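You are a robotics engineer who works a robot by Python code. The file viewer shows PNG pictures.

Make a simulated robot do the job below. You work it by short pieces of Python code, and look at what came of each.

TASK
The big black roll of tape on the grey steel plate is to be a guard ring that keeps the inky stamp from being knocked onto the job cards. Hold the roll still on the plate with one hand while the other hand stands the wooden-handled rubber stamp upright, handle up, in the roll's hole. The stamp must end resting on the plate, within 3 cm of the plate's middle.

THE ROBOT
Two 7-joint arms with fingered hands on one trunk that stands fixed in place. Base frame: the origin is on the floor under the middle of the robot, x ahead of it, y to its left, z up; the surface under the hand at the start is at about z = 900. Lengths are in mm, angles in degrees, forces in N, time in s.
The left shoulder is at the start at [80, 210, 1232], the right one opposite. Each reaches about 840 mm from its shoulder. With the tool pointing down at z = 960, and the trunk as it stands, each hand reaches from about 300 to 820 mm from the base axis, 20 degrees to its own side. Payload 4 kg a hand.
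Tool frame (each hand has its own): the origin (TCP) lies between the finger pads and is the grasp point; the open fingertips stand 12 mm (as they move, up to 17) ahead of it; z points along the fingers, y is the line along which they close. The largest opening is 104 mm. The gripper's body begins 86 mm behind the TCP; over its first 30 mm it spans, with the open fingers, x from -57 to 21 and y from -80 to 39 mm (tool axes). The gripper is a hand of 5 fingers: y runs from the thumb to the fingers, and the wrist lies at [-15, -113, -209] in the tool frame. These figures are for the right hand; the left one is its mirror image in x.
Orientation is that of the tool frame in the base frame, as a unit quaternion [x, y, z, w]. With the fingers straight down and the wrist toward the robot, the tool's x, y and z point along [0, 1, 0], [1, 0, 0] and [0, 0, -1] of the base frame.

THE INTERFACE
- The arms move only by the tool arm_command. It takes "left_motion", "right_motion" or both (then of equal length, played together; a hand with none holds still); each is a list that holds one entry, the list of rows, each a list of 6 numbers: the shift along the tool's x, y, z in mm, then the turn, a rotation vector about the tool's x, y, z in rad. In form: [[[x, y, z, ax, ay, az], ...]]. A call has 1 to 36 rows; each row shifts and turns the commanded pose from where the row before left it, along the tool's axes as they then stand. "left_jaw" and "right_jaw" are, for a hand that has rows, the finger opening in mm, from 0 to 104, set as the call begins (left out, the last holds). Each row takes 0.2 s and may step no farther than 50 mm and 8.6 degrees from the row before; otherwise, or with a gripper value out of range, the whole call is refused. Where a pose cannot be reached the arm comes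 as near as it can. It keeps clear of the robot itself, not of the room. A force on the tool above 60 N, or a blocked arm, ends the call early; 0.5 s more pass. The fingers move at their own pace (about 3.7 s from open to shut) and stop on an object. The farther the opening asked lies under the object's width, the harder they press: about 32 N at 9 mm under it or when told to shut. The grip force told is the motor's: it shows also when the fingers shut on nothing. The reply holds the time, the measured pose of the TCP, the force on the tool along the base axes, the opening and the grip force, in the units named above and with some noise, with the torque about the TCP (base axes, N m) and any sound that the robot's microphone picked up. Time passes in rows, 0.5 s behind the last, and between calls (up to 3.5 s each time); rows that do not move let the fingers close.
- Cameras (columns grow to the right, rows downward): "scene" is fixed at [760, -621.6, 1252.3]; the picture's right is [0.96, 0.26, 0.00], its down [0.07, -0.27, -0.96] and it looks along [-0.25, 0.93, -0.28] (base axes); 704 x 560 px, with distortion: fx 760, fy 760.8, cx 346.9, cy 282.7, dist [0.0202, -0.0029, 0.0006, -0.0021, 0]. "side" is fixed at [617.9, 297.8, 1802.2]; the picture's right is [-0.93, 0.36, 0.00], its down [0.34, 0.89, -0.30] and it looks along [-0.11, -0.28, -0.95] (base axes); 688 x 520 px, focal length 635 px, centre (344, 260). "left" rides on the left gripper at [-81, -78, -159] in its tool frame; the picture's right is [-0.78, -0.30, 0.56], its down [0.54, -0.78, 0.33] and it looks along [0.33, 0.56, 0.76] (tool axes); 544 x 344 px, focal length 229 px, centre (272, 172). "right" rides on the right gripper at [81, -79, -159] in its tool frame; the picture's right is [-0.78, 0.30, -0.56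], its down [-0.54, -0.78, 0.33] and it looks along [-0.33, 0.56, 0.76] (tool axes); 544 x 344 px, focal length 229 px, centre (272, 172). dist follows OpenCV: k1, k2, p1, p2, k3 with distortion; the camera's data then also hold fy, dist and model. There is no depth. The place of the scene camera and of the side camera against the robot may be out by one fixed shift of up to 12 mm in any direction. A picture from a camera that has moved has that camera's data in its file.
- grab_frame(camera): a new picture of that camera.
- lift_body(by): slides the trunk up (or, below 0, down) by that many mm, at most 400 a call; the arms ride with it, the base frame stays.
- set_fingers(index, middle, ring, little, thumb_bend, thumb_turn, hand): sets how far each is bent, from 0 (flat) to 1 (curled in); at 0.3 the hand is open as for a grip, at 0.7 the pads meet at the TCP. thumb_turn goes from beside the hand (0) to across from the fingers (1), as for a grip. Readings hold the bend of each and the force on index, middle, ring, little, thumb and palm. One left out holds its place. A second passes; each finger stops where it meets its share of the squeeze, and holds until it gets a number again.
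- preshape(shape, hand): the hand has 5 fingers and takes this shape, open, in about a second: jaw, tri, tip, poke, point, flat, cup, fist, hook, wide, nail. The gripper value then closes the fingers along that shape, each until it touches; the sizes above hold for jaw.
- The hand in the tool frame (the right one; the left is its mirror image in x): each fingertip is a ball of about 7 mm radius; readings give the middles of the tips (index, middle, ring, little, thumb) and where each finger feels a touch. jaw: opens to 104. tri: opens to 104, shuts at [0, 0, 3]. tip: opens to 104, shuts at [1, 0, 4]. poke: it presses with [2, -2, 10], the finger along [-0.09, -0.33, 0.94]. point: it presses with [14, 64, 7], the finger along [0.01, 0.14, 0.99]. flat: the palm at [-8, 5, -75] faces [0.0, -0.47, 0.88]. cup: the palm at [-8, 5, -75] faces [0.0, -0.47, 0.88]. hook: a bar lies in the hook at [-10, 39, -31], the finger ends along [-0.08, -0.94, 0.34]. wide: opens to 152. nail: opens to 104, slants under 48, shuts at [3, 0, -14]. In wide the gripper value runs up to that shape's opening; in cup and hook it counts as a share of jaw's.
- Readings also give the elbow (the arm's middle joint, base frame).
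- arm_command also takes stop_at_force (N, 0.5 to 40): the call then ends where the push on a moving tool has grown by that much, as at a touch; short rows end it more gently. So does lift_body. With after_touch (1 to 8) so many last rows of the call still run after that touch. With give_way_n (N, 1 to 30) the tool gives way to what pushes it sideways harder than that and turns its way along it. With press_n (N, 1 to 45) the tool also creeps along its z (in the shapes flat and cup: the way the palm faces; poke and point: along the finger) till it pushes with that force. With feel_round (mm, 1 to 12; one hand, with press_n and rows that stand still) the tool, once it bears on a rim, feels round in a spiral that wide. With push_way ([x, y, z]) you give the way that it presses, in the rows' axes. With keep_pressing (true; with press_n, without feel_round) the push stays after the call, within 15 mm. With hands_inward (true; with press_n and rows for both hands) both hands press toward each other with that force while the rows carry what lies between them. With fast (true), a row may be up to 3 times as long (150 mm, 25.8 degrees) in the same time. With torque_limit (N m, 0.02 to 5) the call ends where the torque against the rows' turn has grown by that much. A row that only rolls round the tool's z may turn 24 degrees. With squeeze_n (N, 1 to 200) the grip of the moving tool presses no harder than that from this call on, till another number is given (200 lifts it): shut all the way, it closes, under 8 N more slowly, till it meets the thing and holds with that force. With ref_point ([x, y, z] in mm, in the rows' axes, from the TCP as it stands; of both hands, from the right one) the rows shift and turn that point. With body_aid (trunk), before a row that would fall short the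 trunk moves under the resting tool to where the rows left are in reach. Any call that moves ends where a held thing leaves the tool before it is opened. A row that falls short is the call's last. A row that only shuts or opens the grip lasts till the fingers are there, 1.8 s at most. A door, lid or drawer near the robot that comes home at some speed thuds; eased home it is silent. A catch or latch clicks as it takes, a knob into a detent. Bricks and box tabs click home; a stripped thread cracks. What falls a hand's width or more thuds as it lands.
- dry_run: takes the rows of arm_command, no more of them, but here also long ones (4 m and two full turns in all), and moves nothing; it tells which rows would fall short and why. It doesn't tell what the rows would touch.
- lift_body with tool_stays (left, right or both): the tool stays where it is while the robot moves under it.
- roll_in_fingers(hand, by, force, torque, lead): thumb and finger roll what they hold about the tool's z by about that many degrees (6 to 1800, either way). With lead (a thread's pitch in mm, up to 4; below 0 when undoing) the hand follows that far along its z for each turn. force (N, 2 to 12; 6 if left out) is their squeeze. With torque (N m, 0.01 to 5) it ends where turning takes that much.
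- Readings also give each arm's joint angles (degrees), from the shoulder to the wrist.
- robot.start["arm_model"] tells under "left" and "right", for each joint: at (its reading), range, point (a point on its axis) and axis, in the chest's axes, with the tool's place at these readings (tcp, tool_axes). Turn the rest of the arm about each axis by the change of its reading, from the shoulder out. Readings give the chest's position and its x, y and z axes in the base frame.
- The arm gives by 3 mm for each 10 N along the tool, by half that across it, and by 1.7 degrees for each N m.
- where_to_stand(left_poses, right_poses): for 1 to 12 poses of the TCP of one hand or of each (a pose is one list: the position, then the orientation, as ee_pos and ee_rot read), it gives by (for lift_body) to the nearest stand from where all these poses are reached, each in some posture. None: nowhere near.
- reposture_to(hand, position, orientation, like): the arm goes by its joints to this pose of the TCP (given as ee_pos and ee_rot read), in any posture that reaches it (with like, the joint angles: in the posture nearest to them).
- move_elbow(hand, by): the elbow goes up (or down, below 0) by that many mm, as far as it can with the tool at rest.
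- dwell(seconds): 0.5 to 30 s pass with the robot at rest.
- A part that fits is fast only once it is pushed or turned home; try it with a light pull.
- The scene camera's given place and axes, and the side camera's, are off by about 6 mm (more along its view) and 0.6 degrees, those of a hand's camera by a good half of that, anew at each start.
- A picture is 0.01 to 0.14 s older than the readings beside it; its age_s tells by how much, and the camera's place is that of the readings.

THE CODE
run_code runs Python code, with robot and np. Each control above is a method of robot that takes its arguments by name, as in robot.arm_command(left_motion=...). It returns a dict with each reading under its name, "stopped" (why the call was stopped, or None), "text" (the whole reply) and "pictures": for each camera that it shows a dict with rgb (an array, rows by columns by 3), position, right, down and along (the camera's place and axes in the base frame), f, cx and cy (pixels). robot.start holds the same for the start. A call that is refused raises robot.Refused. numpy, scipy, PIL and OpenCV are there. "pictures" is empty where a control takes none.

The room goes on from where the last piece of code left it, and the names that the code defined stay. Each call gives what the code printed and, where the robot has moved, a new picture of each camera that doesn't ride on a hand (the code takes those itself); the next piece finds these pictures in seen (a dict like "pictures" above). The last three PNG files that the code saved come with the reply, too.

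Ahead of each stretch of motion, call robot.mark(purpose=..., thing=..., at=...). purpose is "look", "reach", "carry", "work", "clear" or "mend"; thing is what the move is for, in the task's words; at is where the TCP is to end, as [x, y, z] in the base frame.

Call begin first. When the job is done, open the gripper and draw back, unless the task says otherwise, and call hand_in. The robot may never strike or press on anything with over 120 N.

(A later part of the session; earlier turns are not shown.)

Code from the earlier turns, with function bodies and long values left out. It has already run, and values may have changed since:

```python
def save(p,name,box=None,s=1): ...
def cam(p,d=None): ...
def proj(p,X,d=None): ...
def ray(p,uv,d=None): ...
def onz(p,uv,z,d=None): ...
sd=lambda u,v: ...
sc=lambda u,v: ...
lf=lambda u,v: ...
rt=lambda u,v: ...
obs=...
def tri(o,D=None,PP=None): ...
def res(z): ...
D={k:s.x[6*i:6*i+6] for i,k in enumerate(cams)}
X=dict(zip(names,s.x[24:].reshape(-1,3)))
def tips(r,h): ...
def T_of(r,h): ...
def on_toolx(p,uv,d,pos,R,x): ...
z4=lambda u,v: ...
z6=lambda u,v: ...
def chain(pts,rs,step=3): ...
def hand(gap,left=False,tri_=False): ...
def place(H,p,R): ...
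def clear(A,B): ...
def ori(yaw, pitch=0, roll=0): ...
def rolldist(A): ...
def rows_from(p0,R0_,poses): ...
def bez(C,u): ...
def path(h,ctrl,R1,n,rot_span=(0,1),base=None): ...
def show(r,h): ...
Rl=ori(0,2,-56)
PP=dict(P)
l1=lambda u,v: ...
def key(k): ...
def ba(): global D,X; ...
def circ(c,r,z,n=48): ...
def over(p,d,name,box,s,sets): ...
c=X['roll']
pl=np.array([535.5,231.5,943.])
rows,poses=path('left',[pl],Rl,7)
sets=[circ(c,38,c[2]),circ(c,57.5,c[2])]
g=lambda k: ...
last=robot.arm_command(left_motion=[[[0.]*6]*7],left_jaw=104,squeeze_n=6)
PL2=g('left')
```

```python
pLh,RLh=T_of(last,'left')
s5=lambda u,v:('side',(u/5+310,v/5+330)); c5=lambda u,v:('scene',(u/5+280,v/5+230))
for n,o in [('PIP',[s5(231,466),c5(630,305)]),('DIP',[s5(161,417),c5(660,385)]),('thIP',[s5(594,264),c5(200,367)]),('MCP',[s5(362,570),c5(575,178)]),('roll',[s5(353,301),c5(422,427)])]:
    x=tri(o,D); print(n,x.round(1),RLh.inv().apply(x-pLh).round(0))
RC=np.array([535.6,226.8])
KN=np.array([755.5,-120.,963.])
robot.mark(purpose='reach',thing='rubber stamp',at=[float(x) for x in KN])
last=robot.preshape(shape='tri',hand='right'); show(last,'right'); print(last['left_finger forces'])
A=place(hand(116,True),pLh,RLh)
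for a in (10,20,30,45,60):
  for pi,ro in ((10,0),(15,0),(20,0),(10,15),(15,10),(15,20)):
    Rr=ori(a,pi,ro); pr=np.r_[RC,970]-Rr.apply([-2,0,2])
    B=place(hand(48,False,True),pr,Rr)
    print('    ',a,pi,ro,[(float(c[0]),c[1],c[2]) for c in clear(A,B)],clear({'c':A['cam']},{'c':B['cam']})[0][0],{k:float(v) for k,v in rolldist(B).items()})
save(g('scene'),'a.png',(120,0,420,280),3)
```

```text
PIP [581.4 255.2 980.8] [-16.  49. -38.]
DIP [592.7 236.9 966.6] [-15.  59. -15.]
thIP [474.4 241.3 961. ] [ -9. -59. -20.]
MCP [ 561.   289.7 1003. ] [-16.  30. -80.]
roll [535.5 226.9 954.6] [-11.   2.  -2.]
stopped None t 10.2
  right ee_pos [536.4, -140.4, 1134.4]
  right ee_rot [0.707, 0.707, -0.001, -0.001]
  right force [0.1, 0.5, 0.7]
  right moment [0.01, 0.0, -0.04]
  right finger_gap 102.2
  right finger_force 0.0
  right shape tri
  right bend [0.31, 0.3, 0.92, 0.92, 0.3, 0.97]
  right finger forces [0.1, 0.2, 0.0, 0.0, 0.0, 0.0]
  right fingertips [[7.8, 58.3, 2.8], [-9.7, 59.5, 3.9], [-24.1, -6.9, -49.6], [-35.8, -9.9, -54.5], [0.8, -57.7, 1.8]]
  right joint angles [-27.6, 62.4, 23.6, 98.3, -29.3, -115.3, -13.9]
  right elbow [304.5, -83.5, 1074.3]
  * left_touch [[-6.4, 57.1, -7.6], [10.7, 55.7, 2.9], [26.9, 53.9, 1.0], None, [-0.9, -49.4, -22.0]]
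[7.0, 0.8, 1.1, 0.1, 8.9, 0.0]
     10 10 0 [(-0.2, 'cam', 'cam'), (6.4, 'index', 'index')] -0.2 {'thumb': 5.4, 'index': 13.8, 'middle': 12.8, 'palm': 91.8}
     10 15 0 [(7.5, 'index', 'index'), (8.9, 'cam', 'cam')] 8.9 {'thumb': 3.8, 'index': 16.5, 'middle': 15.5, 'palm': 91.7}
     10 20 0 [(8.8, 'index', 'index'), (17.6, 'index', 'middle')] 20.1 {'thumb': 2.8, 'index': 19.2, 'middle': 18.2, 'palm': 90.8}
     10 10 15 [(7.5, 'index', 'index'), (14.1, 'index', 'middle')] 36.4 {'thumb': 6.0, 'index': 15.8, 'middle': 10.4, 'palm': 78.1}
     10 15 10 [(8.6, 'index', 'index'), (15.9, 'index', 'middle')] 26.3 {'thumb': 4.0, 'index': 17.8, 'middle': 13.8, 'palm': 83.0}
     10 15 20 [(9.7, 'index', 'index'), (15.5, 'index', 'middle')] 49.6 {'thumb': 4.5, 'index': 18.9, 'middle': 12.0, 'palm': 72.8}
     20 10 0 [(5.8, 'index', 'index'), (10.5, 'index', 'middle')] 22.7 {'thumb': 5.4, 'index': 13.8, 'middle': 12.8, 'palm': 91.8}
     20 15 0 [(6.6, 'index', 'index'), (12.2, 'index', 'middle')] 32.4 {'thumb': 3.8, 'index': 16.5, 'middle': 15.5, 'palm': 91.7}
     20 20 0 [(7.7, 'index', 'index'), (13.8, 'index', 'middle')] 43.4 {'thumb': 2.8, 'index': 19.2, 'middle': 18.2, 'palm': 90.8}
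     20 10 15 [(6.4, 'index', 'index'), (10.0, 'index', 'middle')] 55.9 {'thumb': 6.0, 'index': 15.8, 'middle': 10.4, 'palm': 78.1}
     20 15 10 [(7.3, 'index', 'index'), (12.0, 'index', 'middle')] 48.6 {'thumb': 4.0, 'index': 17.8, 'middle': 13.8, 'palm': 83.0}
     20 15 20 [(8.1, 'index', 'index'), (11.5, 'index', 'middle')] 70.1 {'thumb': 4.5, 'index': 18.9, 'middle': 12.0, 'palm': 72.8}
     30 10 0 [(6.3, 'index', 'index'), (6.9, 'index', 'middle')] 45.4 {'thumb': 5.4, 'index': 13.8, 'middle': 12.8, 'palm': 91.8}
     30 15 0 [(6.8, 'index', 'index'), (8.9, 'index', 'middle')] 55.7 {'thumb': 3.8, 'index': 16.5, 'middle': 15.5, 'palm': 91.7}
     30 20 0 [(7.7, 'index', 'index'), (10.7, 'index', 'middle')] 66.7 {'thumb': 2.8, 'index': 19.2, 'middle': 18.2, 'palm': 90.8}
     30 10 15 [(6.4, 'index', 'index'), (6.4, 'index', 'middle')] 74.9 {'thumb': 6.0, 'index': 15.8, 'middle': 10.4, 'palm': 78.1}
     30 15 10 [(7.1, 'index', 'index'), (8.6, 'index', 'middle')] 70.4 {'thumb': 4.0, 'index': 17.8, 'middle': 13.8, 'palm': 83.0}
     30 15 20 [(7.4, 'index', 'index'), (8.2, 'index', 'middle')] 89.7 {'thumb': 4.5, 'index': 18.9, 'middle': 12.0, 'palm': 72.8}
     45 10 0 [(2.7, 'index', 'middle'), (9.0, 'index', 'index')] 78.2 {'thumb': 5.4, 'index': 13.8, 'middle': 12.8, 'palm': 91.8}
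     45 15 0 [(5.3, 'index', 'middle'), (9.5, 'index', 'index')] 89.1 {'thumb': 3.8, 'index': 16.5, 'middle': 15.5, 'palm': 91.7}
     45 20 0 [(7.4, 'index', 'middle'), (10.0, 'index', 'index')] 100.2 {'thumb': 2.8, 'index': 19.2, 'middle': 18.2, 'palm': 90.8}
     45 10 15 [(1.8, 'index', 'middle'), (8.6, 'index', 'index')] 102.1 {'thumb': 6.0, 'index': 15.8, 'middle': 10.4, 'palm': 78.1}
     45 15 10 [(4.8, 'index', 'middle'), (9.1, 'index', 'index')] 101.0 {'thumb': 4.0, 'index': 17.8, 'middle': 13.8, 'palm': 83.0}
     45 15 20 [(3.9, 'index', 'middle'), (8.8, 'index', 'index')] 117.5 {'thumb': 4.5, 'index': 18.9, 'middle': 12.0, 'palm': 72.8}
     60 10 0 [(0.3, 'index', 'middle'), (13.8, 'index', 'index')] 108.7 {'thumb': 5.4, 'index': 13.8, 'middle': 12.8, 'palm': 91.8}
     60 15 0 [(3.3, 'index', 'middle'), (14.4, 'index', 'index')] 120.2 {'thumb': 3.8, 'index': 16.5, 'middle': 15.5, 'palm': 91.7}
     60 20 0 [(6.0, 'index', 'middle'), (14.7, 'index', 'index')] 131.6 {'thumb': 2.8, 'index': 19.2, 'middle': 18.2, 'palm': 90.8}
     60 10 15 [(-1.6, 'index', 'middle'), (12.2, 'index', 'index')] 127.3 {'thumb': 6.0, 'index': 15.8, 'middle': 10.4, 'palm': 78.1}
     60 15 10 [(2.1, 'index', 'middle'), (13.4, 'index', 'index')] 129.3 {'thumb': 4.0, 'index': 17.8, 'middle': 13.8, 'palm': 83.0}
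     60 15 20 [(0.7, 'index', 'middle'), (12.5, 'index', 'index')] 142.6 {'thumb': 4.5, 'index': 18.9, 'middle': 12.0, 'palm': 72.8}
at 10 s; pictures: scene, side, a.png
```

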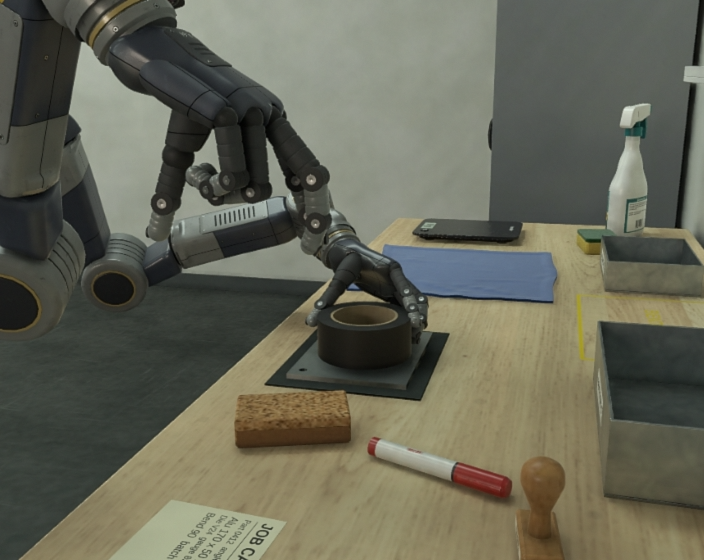

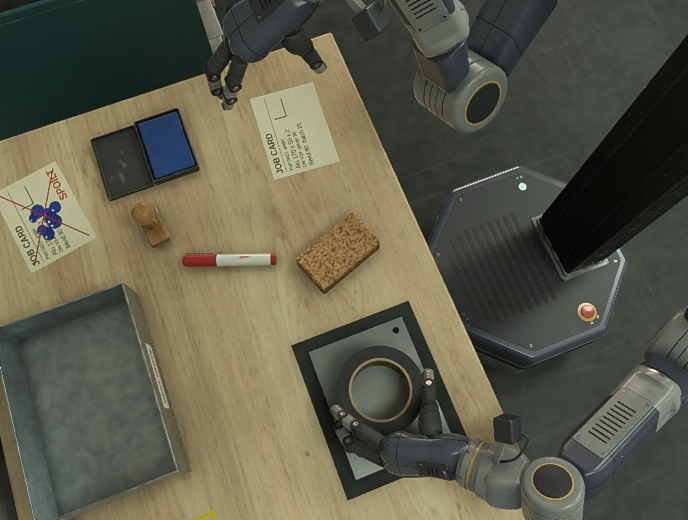

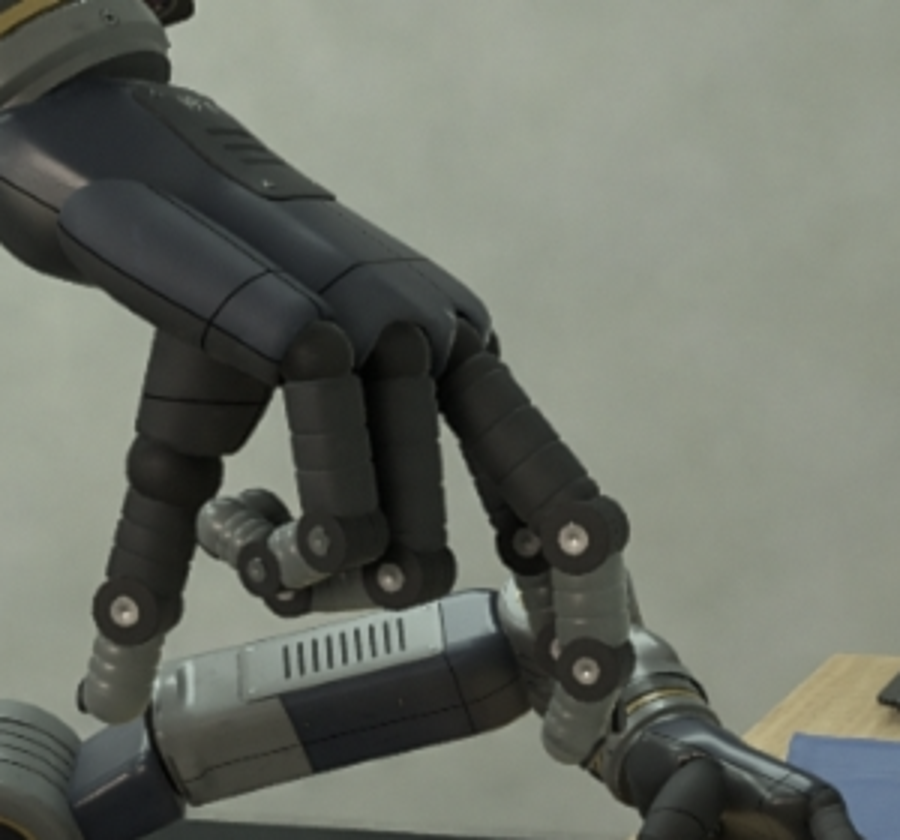

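```python
Rg=ori(0,14,12)
pg=KN-Rg.apply([-1,0,5])
pre=pg+[-8,-5,55]
robot.mark(purpose='reach',thing='rubber stamp',at=[float(x) for x in pg])
rows,poses=path('right',[pre+[-25,-8,70],pre],Rg,12)
last=robot.arm_command(right_motion=[rows],right_jaw=54); show(last,'right'); print(last['left_finger forces'])
print(pre,tips(last,'right').round(1))
PR1=g('right'); save(PR1,'a.png',None,2.5)
SC1=g('scene'); SD1=g('side')
over(SC1,D['scene'],'b.png',(440,330,640,560),4,[tips(last,'right'),X['knob']])
over(SD1,D['side'],'c.png',(80,140,240,280),6,[tips(last,'right'),X['knob']])
```

```text
stopped None t 13.6
  right ee_pos [744.1, -125.1, 1025.6]
  right ee_rot [0.707, 0.689, 0.159, 0.012]
  right force [0.3, -0.5, -0.9]
  right moment [0.0, 0.03, -0.02]
  right finger_gap 54.2
  right finger_force 0.1
  right shape tri
  right bend [0.49, 0.49, 0.95, 0.96, 0.49, 1.0]
  right finger forces [0.1, 0.1, 0.1, 0.1, 0.0, 0.1]
  right fingertips [[8.1, 34.1, 4.1], [-8.9, 34.4, 4.4], [-24.7, -7.1, -55.1], [-35.5, -8.4, -62.2], [0.3, -35.3, 2.8]]
  right joint angles [-19.4, 60.6, 33.7, 58.8, -12.8, -62.5, -6.6]
  right elbow [316.3, -111.2, 1068.4]
  * left_touch [[-6.4, 57.3, -7.8], [9.8, 56.6, 2.3], [26.8, 54.3, 1.2], None, [-1.4, -48.5, -22.0]]
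  * right joints allow a turn about the tool's z of [80.0, -70.0]
[7.1, 0.9, 0.9, 0.1, 8.4, 0.1]
[ 746.29039052 -125.03053152 1022.95337387] [[ 778.2 -118.1 1031.4]
 [ 778.5 -134.6 1027.7]
 [ 723.9 -160.  1071.1]
 [ 720.9 -172.  1075.3]
 [ 710.5 -122.5 1014.7]]
at 14 s; pictures: scene, side, a.png, b.png, c.png
```

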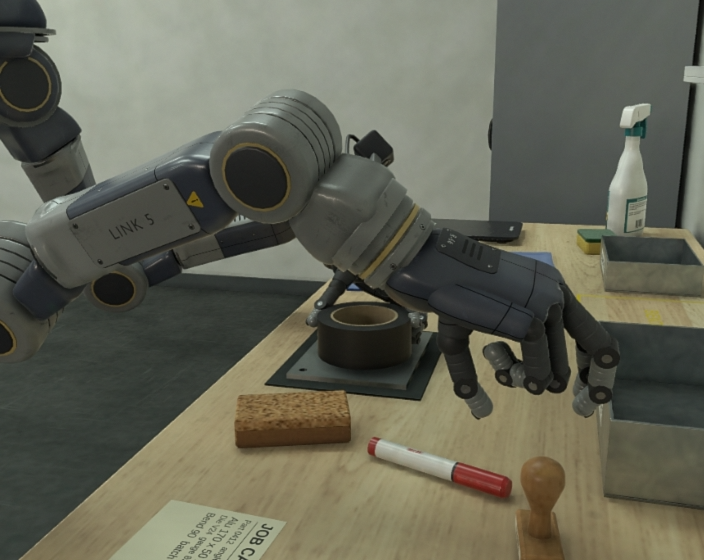

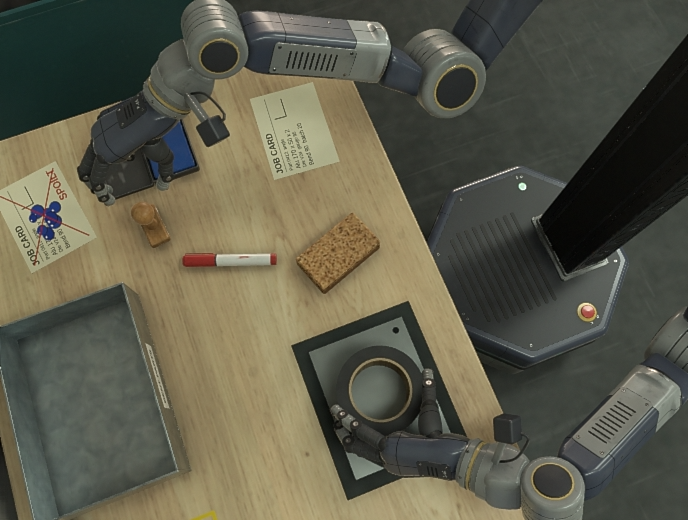

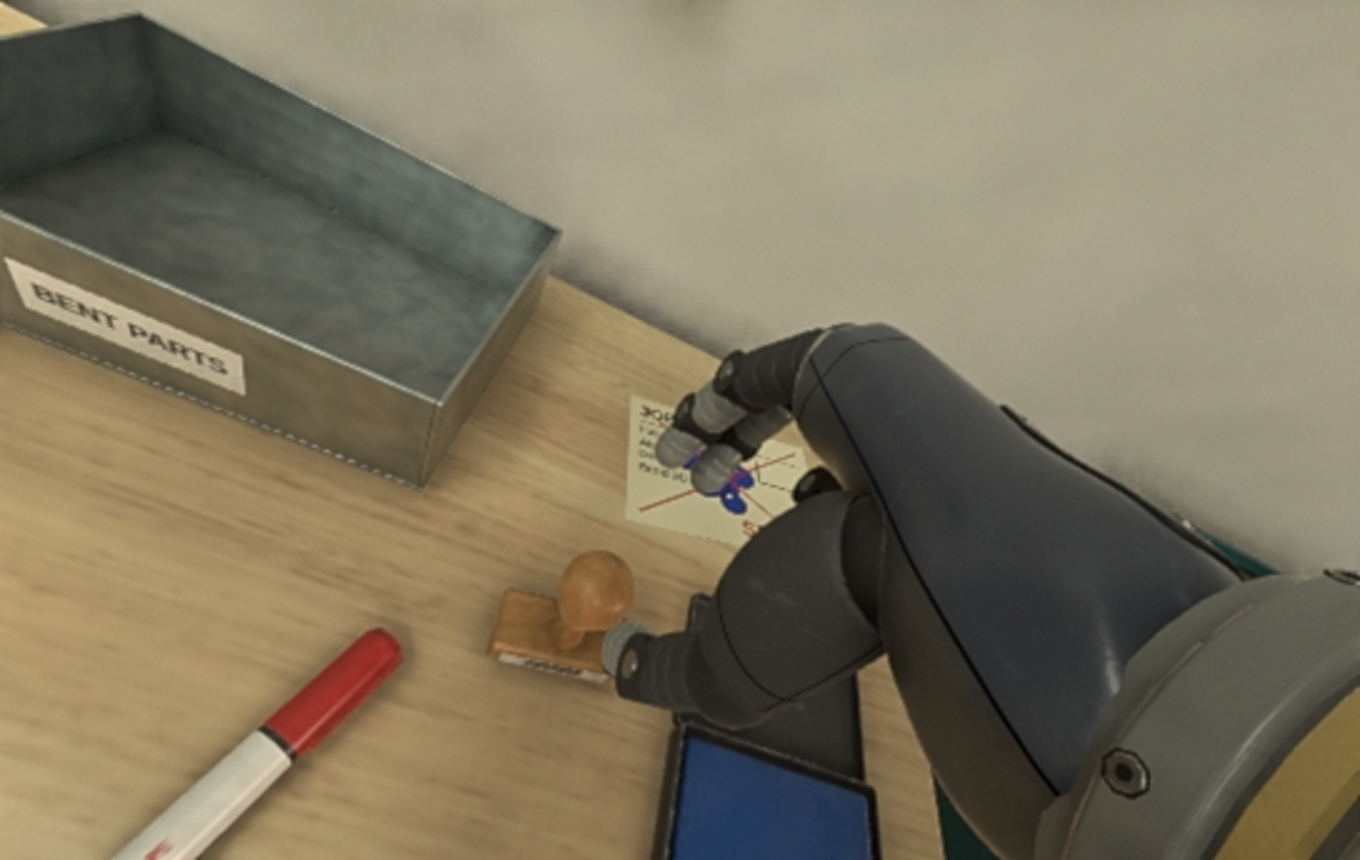

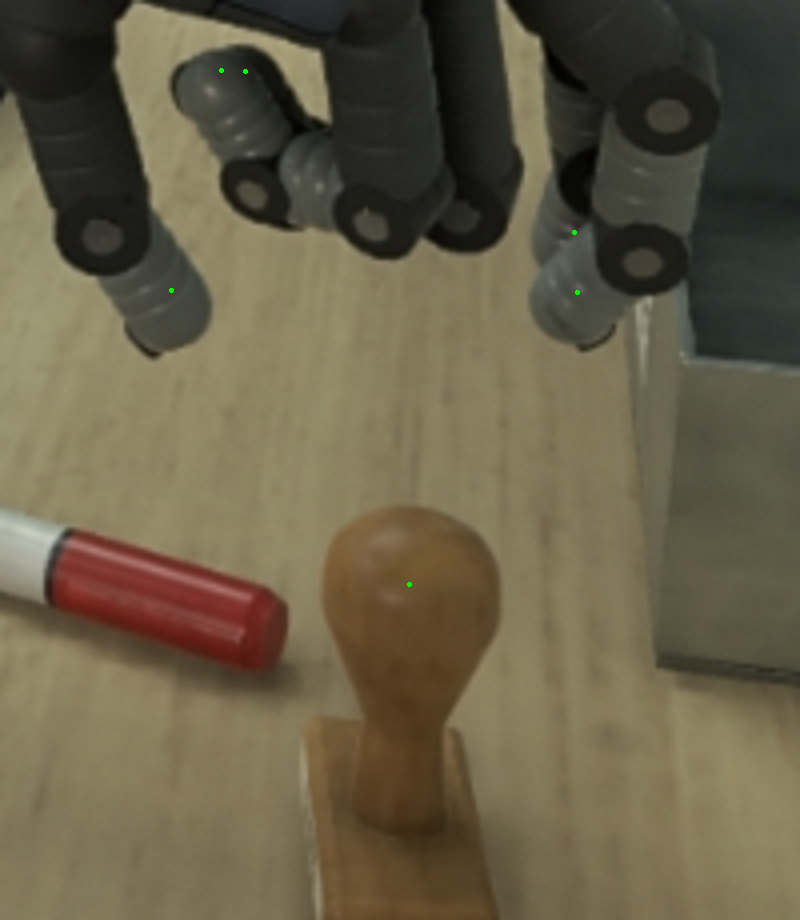

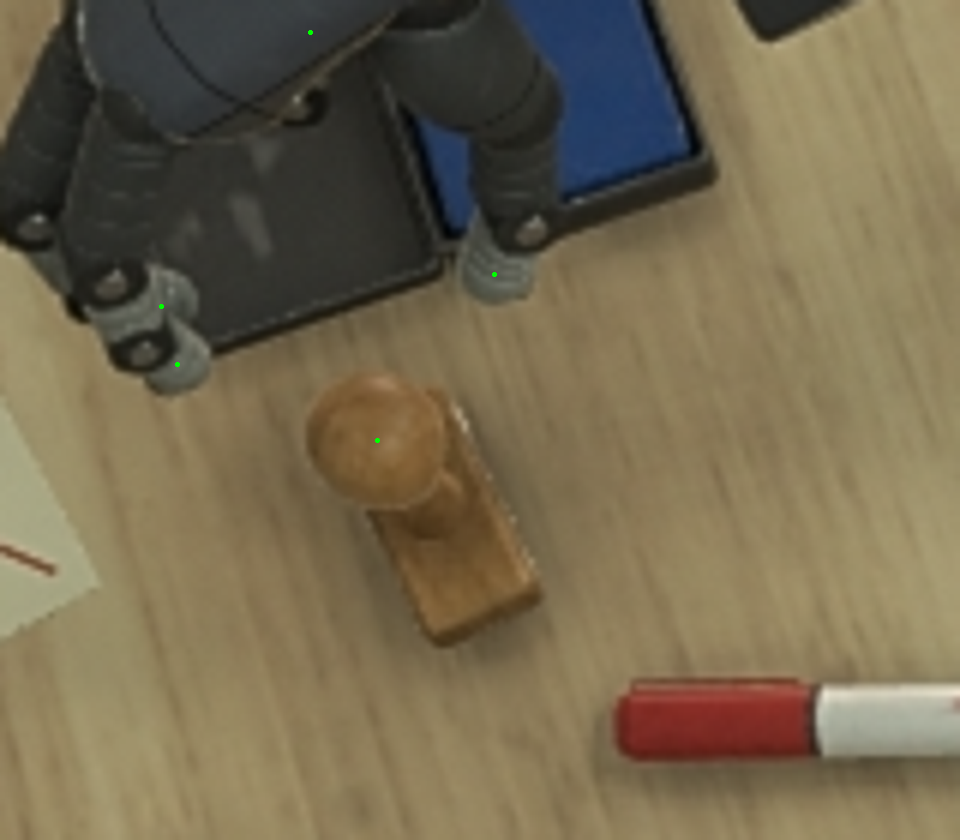

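```python
PP['right1']=PR1
r1=lambda u,v:('right1',(u/2.5,v/2.5))
print('tips pred',(proj(PR1,tips(last,'right'),D['right'])*2.5).round(0))
for n,uv in [('binT',(440,404)),('binB',(422,488)),('knob',(596,590))]:
    print(n,(proj(PR1,X[n],D['right'])[0]*2.5-uv).round(1)); obs[n].append(r1(*uv))
ba()
print('tips pred',(proj(PR1,tips(last,'right'),D['right'])*2.5).round(0))
over(PR1,D['right'],'a.png',(185,130,325,290),6,[tips(last,'right'),X['knob']])
over(SC1,D['scene'],'b.png',(440,330,640,560),4,[tips(last,'right'),X['knob']])
over(SD1,D['side'],'c.png',(80,140,240,280),6,[tips(last,'right'),X['knob']])
```

```text
tips pred [[675. 448.]
 [710. 471.]
 [847. 567.]
 [896. 585.]
 [629. 644.]]
binT [2.7 0.6]
binB [3.3 2.9]
knob [ 2.8 -2. ]
37.05578145397118
scene [-10.1   8.4  -0.5] [-0.56  0.25 -0.35]
side [ 1.7 -4.6 13.4] [-0.14 -0.21 -0.26]
left [0.3 3.1 1.7] [-0.19 -0.29 -0.02]
right [ 2.  -2.1  1.5] [ 0.07  0.07 -0.23]
matA [444.8 119.6 900.1]
matB [624.1 119.7 901.4]
matC [623.8 339.  901.5]
pa [464.4 139.4 906.9]
pb [604.5 139.6 908. ]
pc [604.1 319.3 908.6]
pd [464.8 320.  905.2]
h1 [479.5 154.5 907.5]
h2 [479.9 304.9 906. ]
roll [534.4 228.9 955.7]
knob [ 754.  -119.8  962. ]
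binT [805.4 -28.  969.7]
binB [805.4 -29.8 901.1]
binT2 [805.6 227.9 970.1]
card [ 561.5 -131.4  900.2]
tips pred [[673. 448.]
 [708. 471.]
 [845. 567.]
 [893. 586.]
 [626. 644.]]
at 14 s; pictures: a.png, b.png, c.png
```

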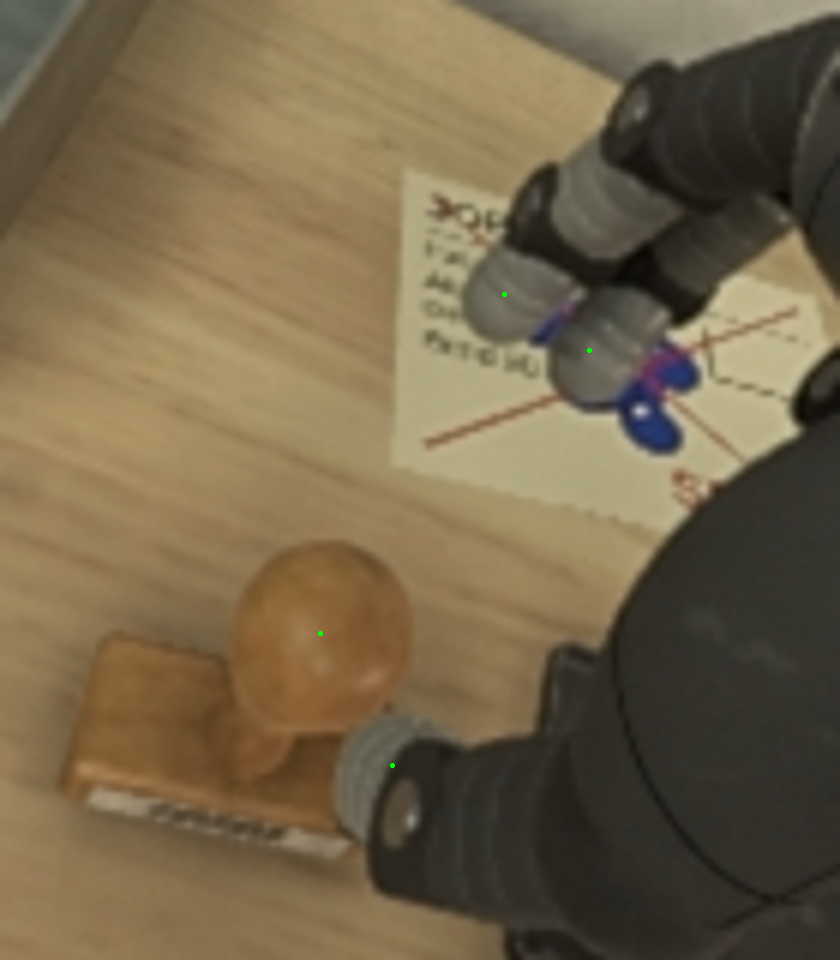

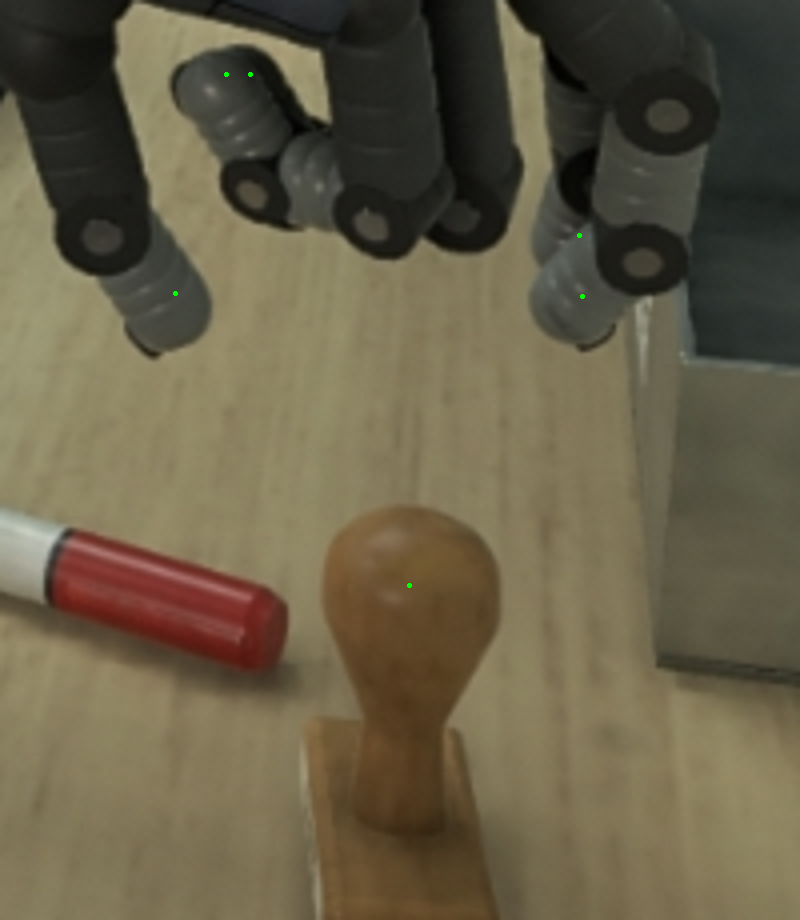

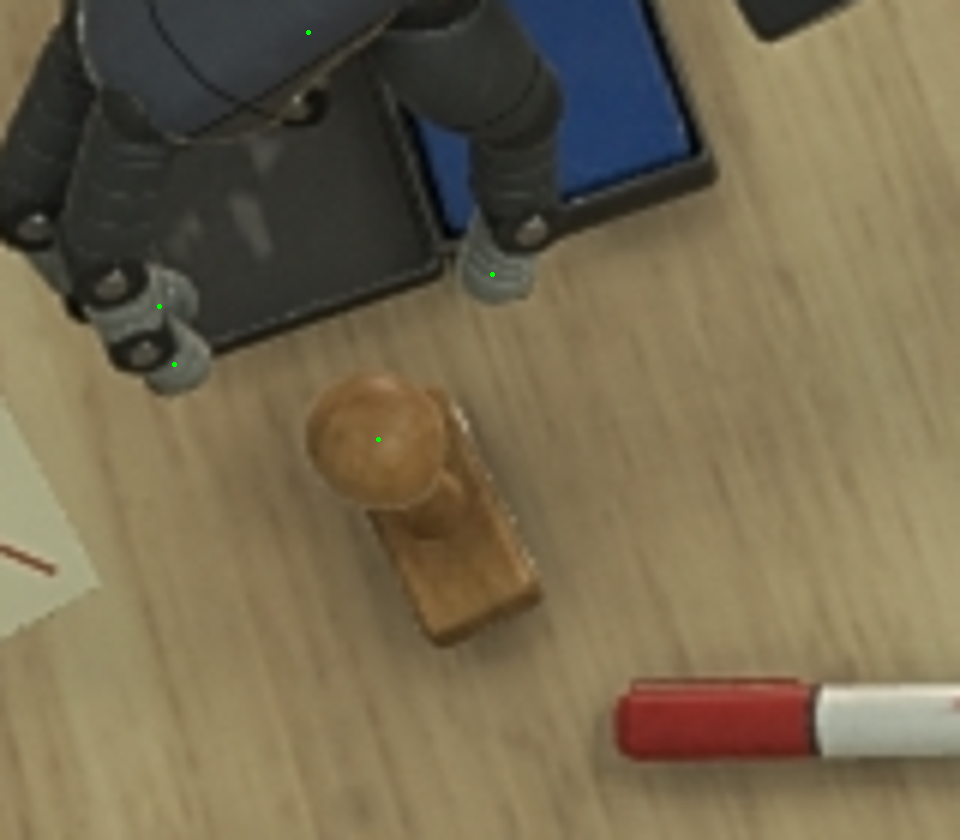

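```python
KN=np.array([755.,-119.8,962.8])
pg=KN-Rg.apply([-0.2,0.3,2])
robot.mark(purpose='reach',thing='rubber stamp',at=[float(x) for x in pg])
rows,poses=path('right',[pg+[-3,-2,30],pg],Rg,7)
last=robot.arm_command(right_motion=[rows],right_jaw=44); show(last,'right'); print(last['left_finger forces'])
print(pg,tips(last,'right').round(1))
PR2=g('right'); SC2=g('scene'); SD2=g('side')
over(PR2,D['right'],'a.png',(185,130,325,290),6,[tips(last,'right'),KN])
over(SC2,D['scene'],'b.png',(460,400,620,560),6,[tips(last,'right'),KN])
over(SD2,D['side'],'c.png',(100,170,200,270),9,[tips(last,'right'),KN])
```

```text
stopped None t 15.4
  right ee_pos [755.5, -121.4, 963.0]
  right ee_rot [0.707, 0.689, 0.159, 0.011]
  right force [-0.8, 0.2, -0.8]
  right moment [0.02, 0.0, 0.02]
  right finger_gap 42.7
  right finger_force 0.0
  right shape tri
  right bend [0.53, 0.53, 0.95, 0.96, 0.55, 1.0]
  right finger forces [0.0, 0.0, 0.0, 0.0, 0.0, 0.0]
  right fingertips [[9.5, 28.4, 3.9], [-9.0, 28.3, 4.7], [-24.5, -7.1, -56.1], [-37.0, -7.4, -62.2], [0.0, -29.6, 3.5]]
  right joint angles [-18.3, 57.1, 33.9, 51.5, -10.9, -52.6, -6.8]
  right elbow [307.3, -120.7, 1056.3]
  * left_touch [[-6.7, 56.8, -7.5], [11.0, 56.0, 2.9], [27.1, 54.6, 1.5], None, [-0.4, -49.0, -22.4]]
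  * right joints allow a turn about the tool's z of [70.0, -60.0]
[7.0, 0.8, 1.1, 0.0, 8.6, 0.0]
[ 754.22506749 -119.99275261  964.66877661] [[ 784.  -112.7  968. ]
 [ 784.1 -130.7  963.3]
 [ 735.1 -156.4 1009.4]
 [ 733.4 -169.9 1012.5]
 [ 727.6 -119.2  952.7]]
at 15 s; pictures: scene, side, a.png, b.png, c.png
```

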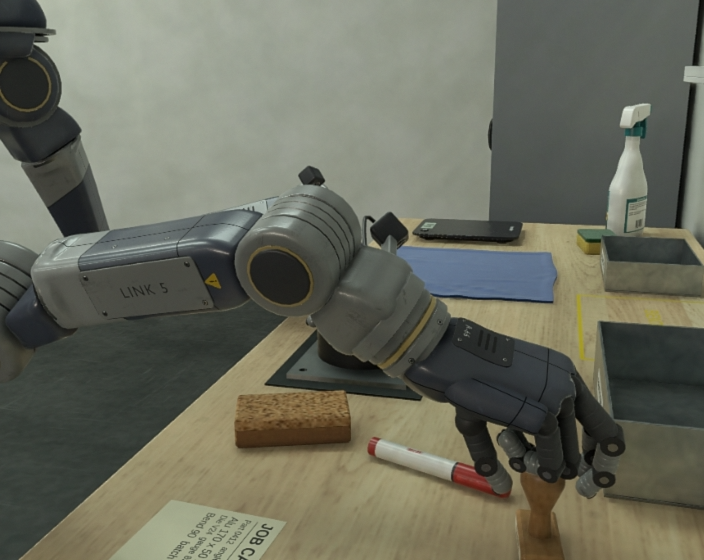

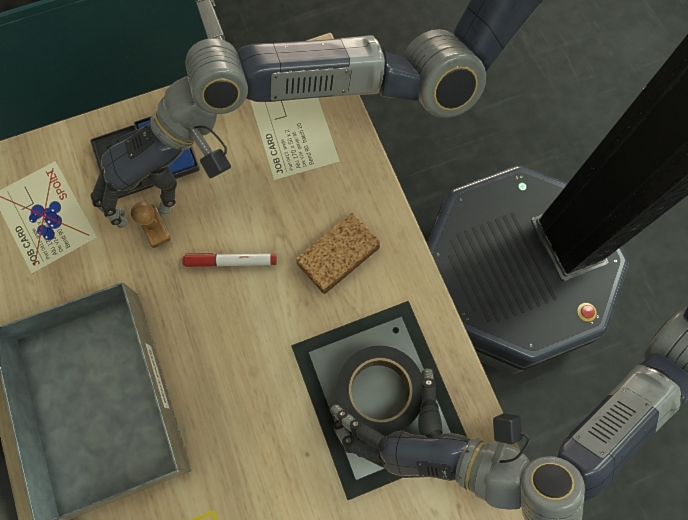

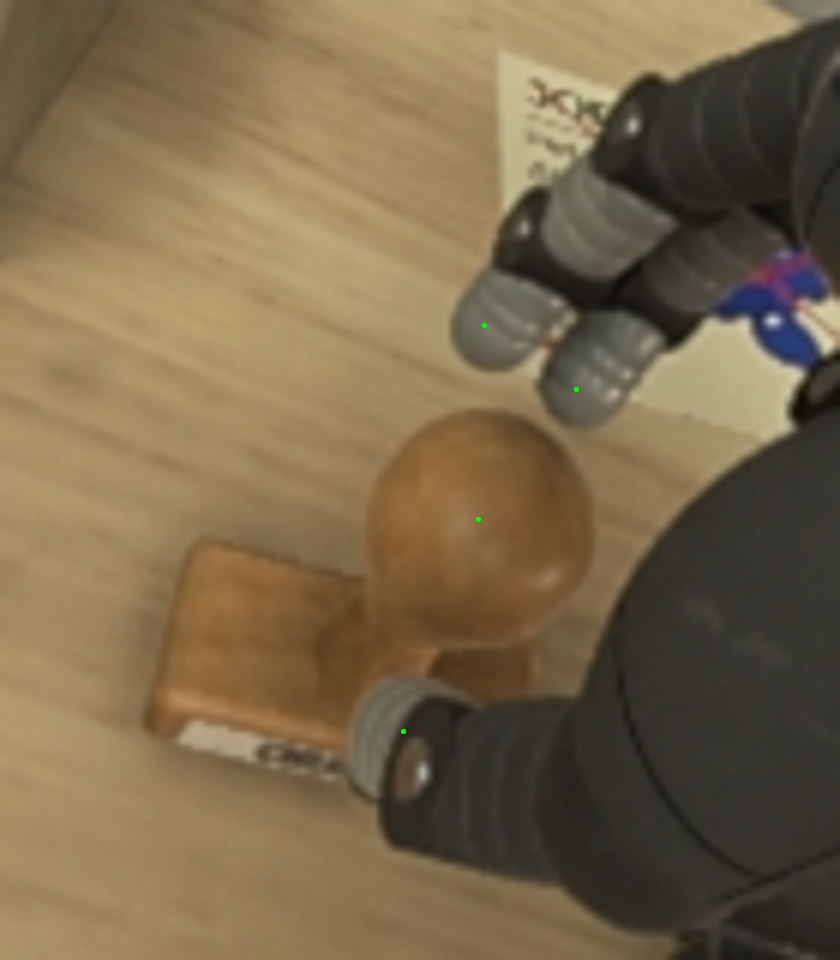

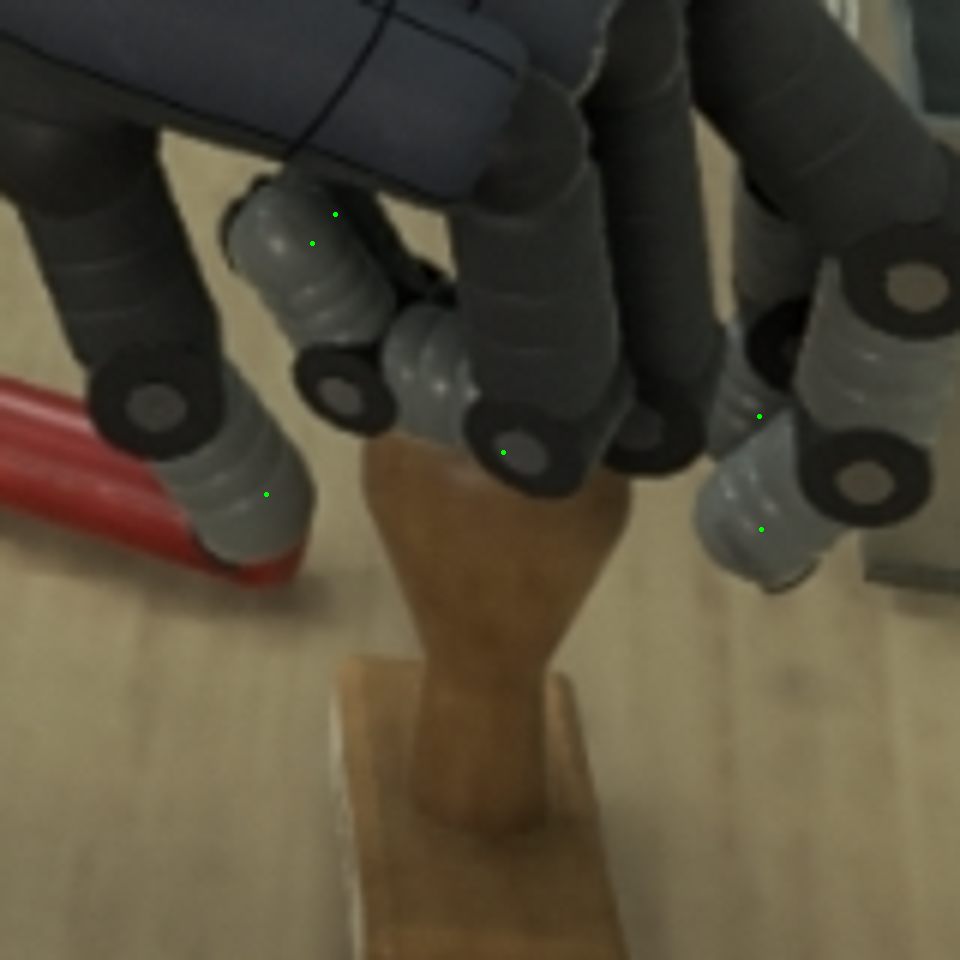

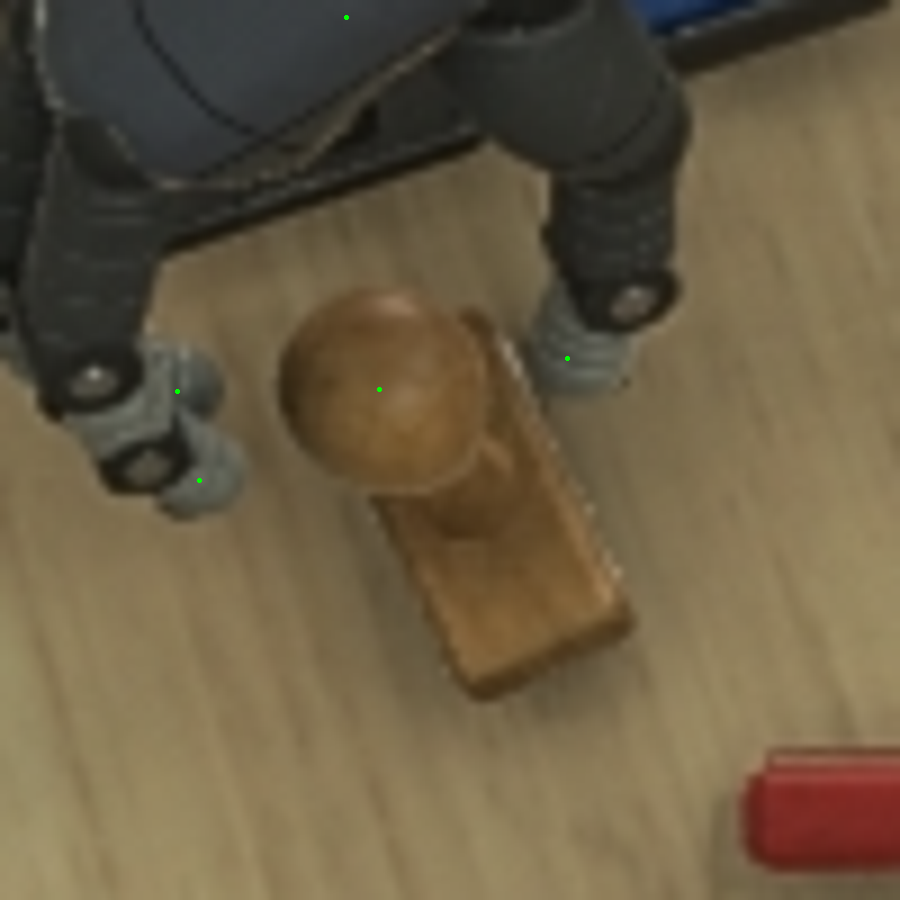

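```python
robot.mark(purpose='reach',thing='rubber stamp',at=[float(x) for x in pg])
d=Rg.inv().apply([-0.8,1.3,2.0])
rows=[[float(x) for x in d]+[0.,0.,0.]]+[[0.]*6]*6
last=robot.arm_command(right_motion=[rows],right_jaw=18,squeeze_n=6); show(last,'right'); print(last['left_finger forces'])
print(pg,tips(last,'right').round(1))
PR3=g('right'); SC3=g('scene'); SD3=g('side')
over(PR3,D['right'],'a.png',(185,130,325,290),6,[tips(last,'right'),KN])
over(SC3,D['scene'],'b.png',(460,400,620,560),6,[tips(last,'right'),KN])
over(SD3,D['side'],'c.png',(100,170,200,270),9,[tips(last,'right'),KN])
```

```text
stopped None t 17.3
  right ee_pos [754.9, -120.2, 964.7]
  right ee_rot [0.707, 0.689, 0.159, 0.011]
  right force [-0.4, -0.4, 0.3]
  right moment [0.01, -0.02, -0.02]
  right finger_gap 25.9
  right finger_force 6.1
  right shape tri
  right bend [0.6, 0.6, 1.0, 1.0, 0.6, 1.0]
  right finger forces [1.9, 2.7, 0.0, 0.1, 4.3, 0.0]
  right fingertips [[7.8, 19.3, 4.2], [-7.5, 19.7, 4.1], [-24.9, -6.0, -65.0], [-37.0, -5.1, -71.1], [0.2, -20.8, 2.5]]
  right joint angles [-18.6, 57.1, 33.9, 51.9, -11.1, -52.9, -6.6]
  right elbow [307.8, -121.1, 1055.4]
  * left_mean force [0.12, 0.35, 1.77]
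  * left_touch [[-6.6, 57.4, -8.1], [9.6, 56.4, 2.0], [26.6, 54.2, 1.2], None, [-1.2, -48.8, -21.9]]
  * right_mean force [-0.03, -0.02, 0.26]
  * right_touch [[6.6, 15.1, 3.1], [-8.0, 14.4, 4.5], None, None, [-0.4, -14.8, 2.2]]
  * right joints allow a turn about the tool's z of [70.0, -60.0]
[6.9, 0.8, 1.3, 0.1, 8.4, 0.0]
[ 754.22506749 -119.99275261  964.66877661] [[ 774.6 -112.7  966.9]
 [ 775.  -127.7  963.9]
 [ 733.5 -157.5 1019.8]
 [ 732.9 -170.6 1023.2]
 [ 735.3 -118.4  957.5]]
at 17 s; pictures: scene, side, a.png, b.png, c.png
```

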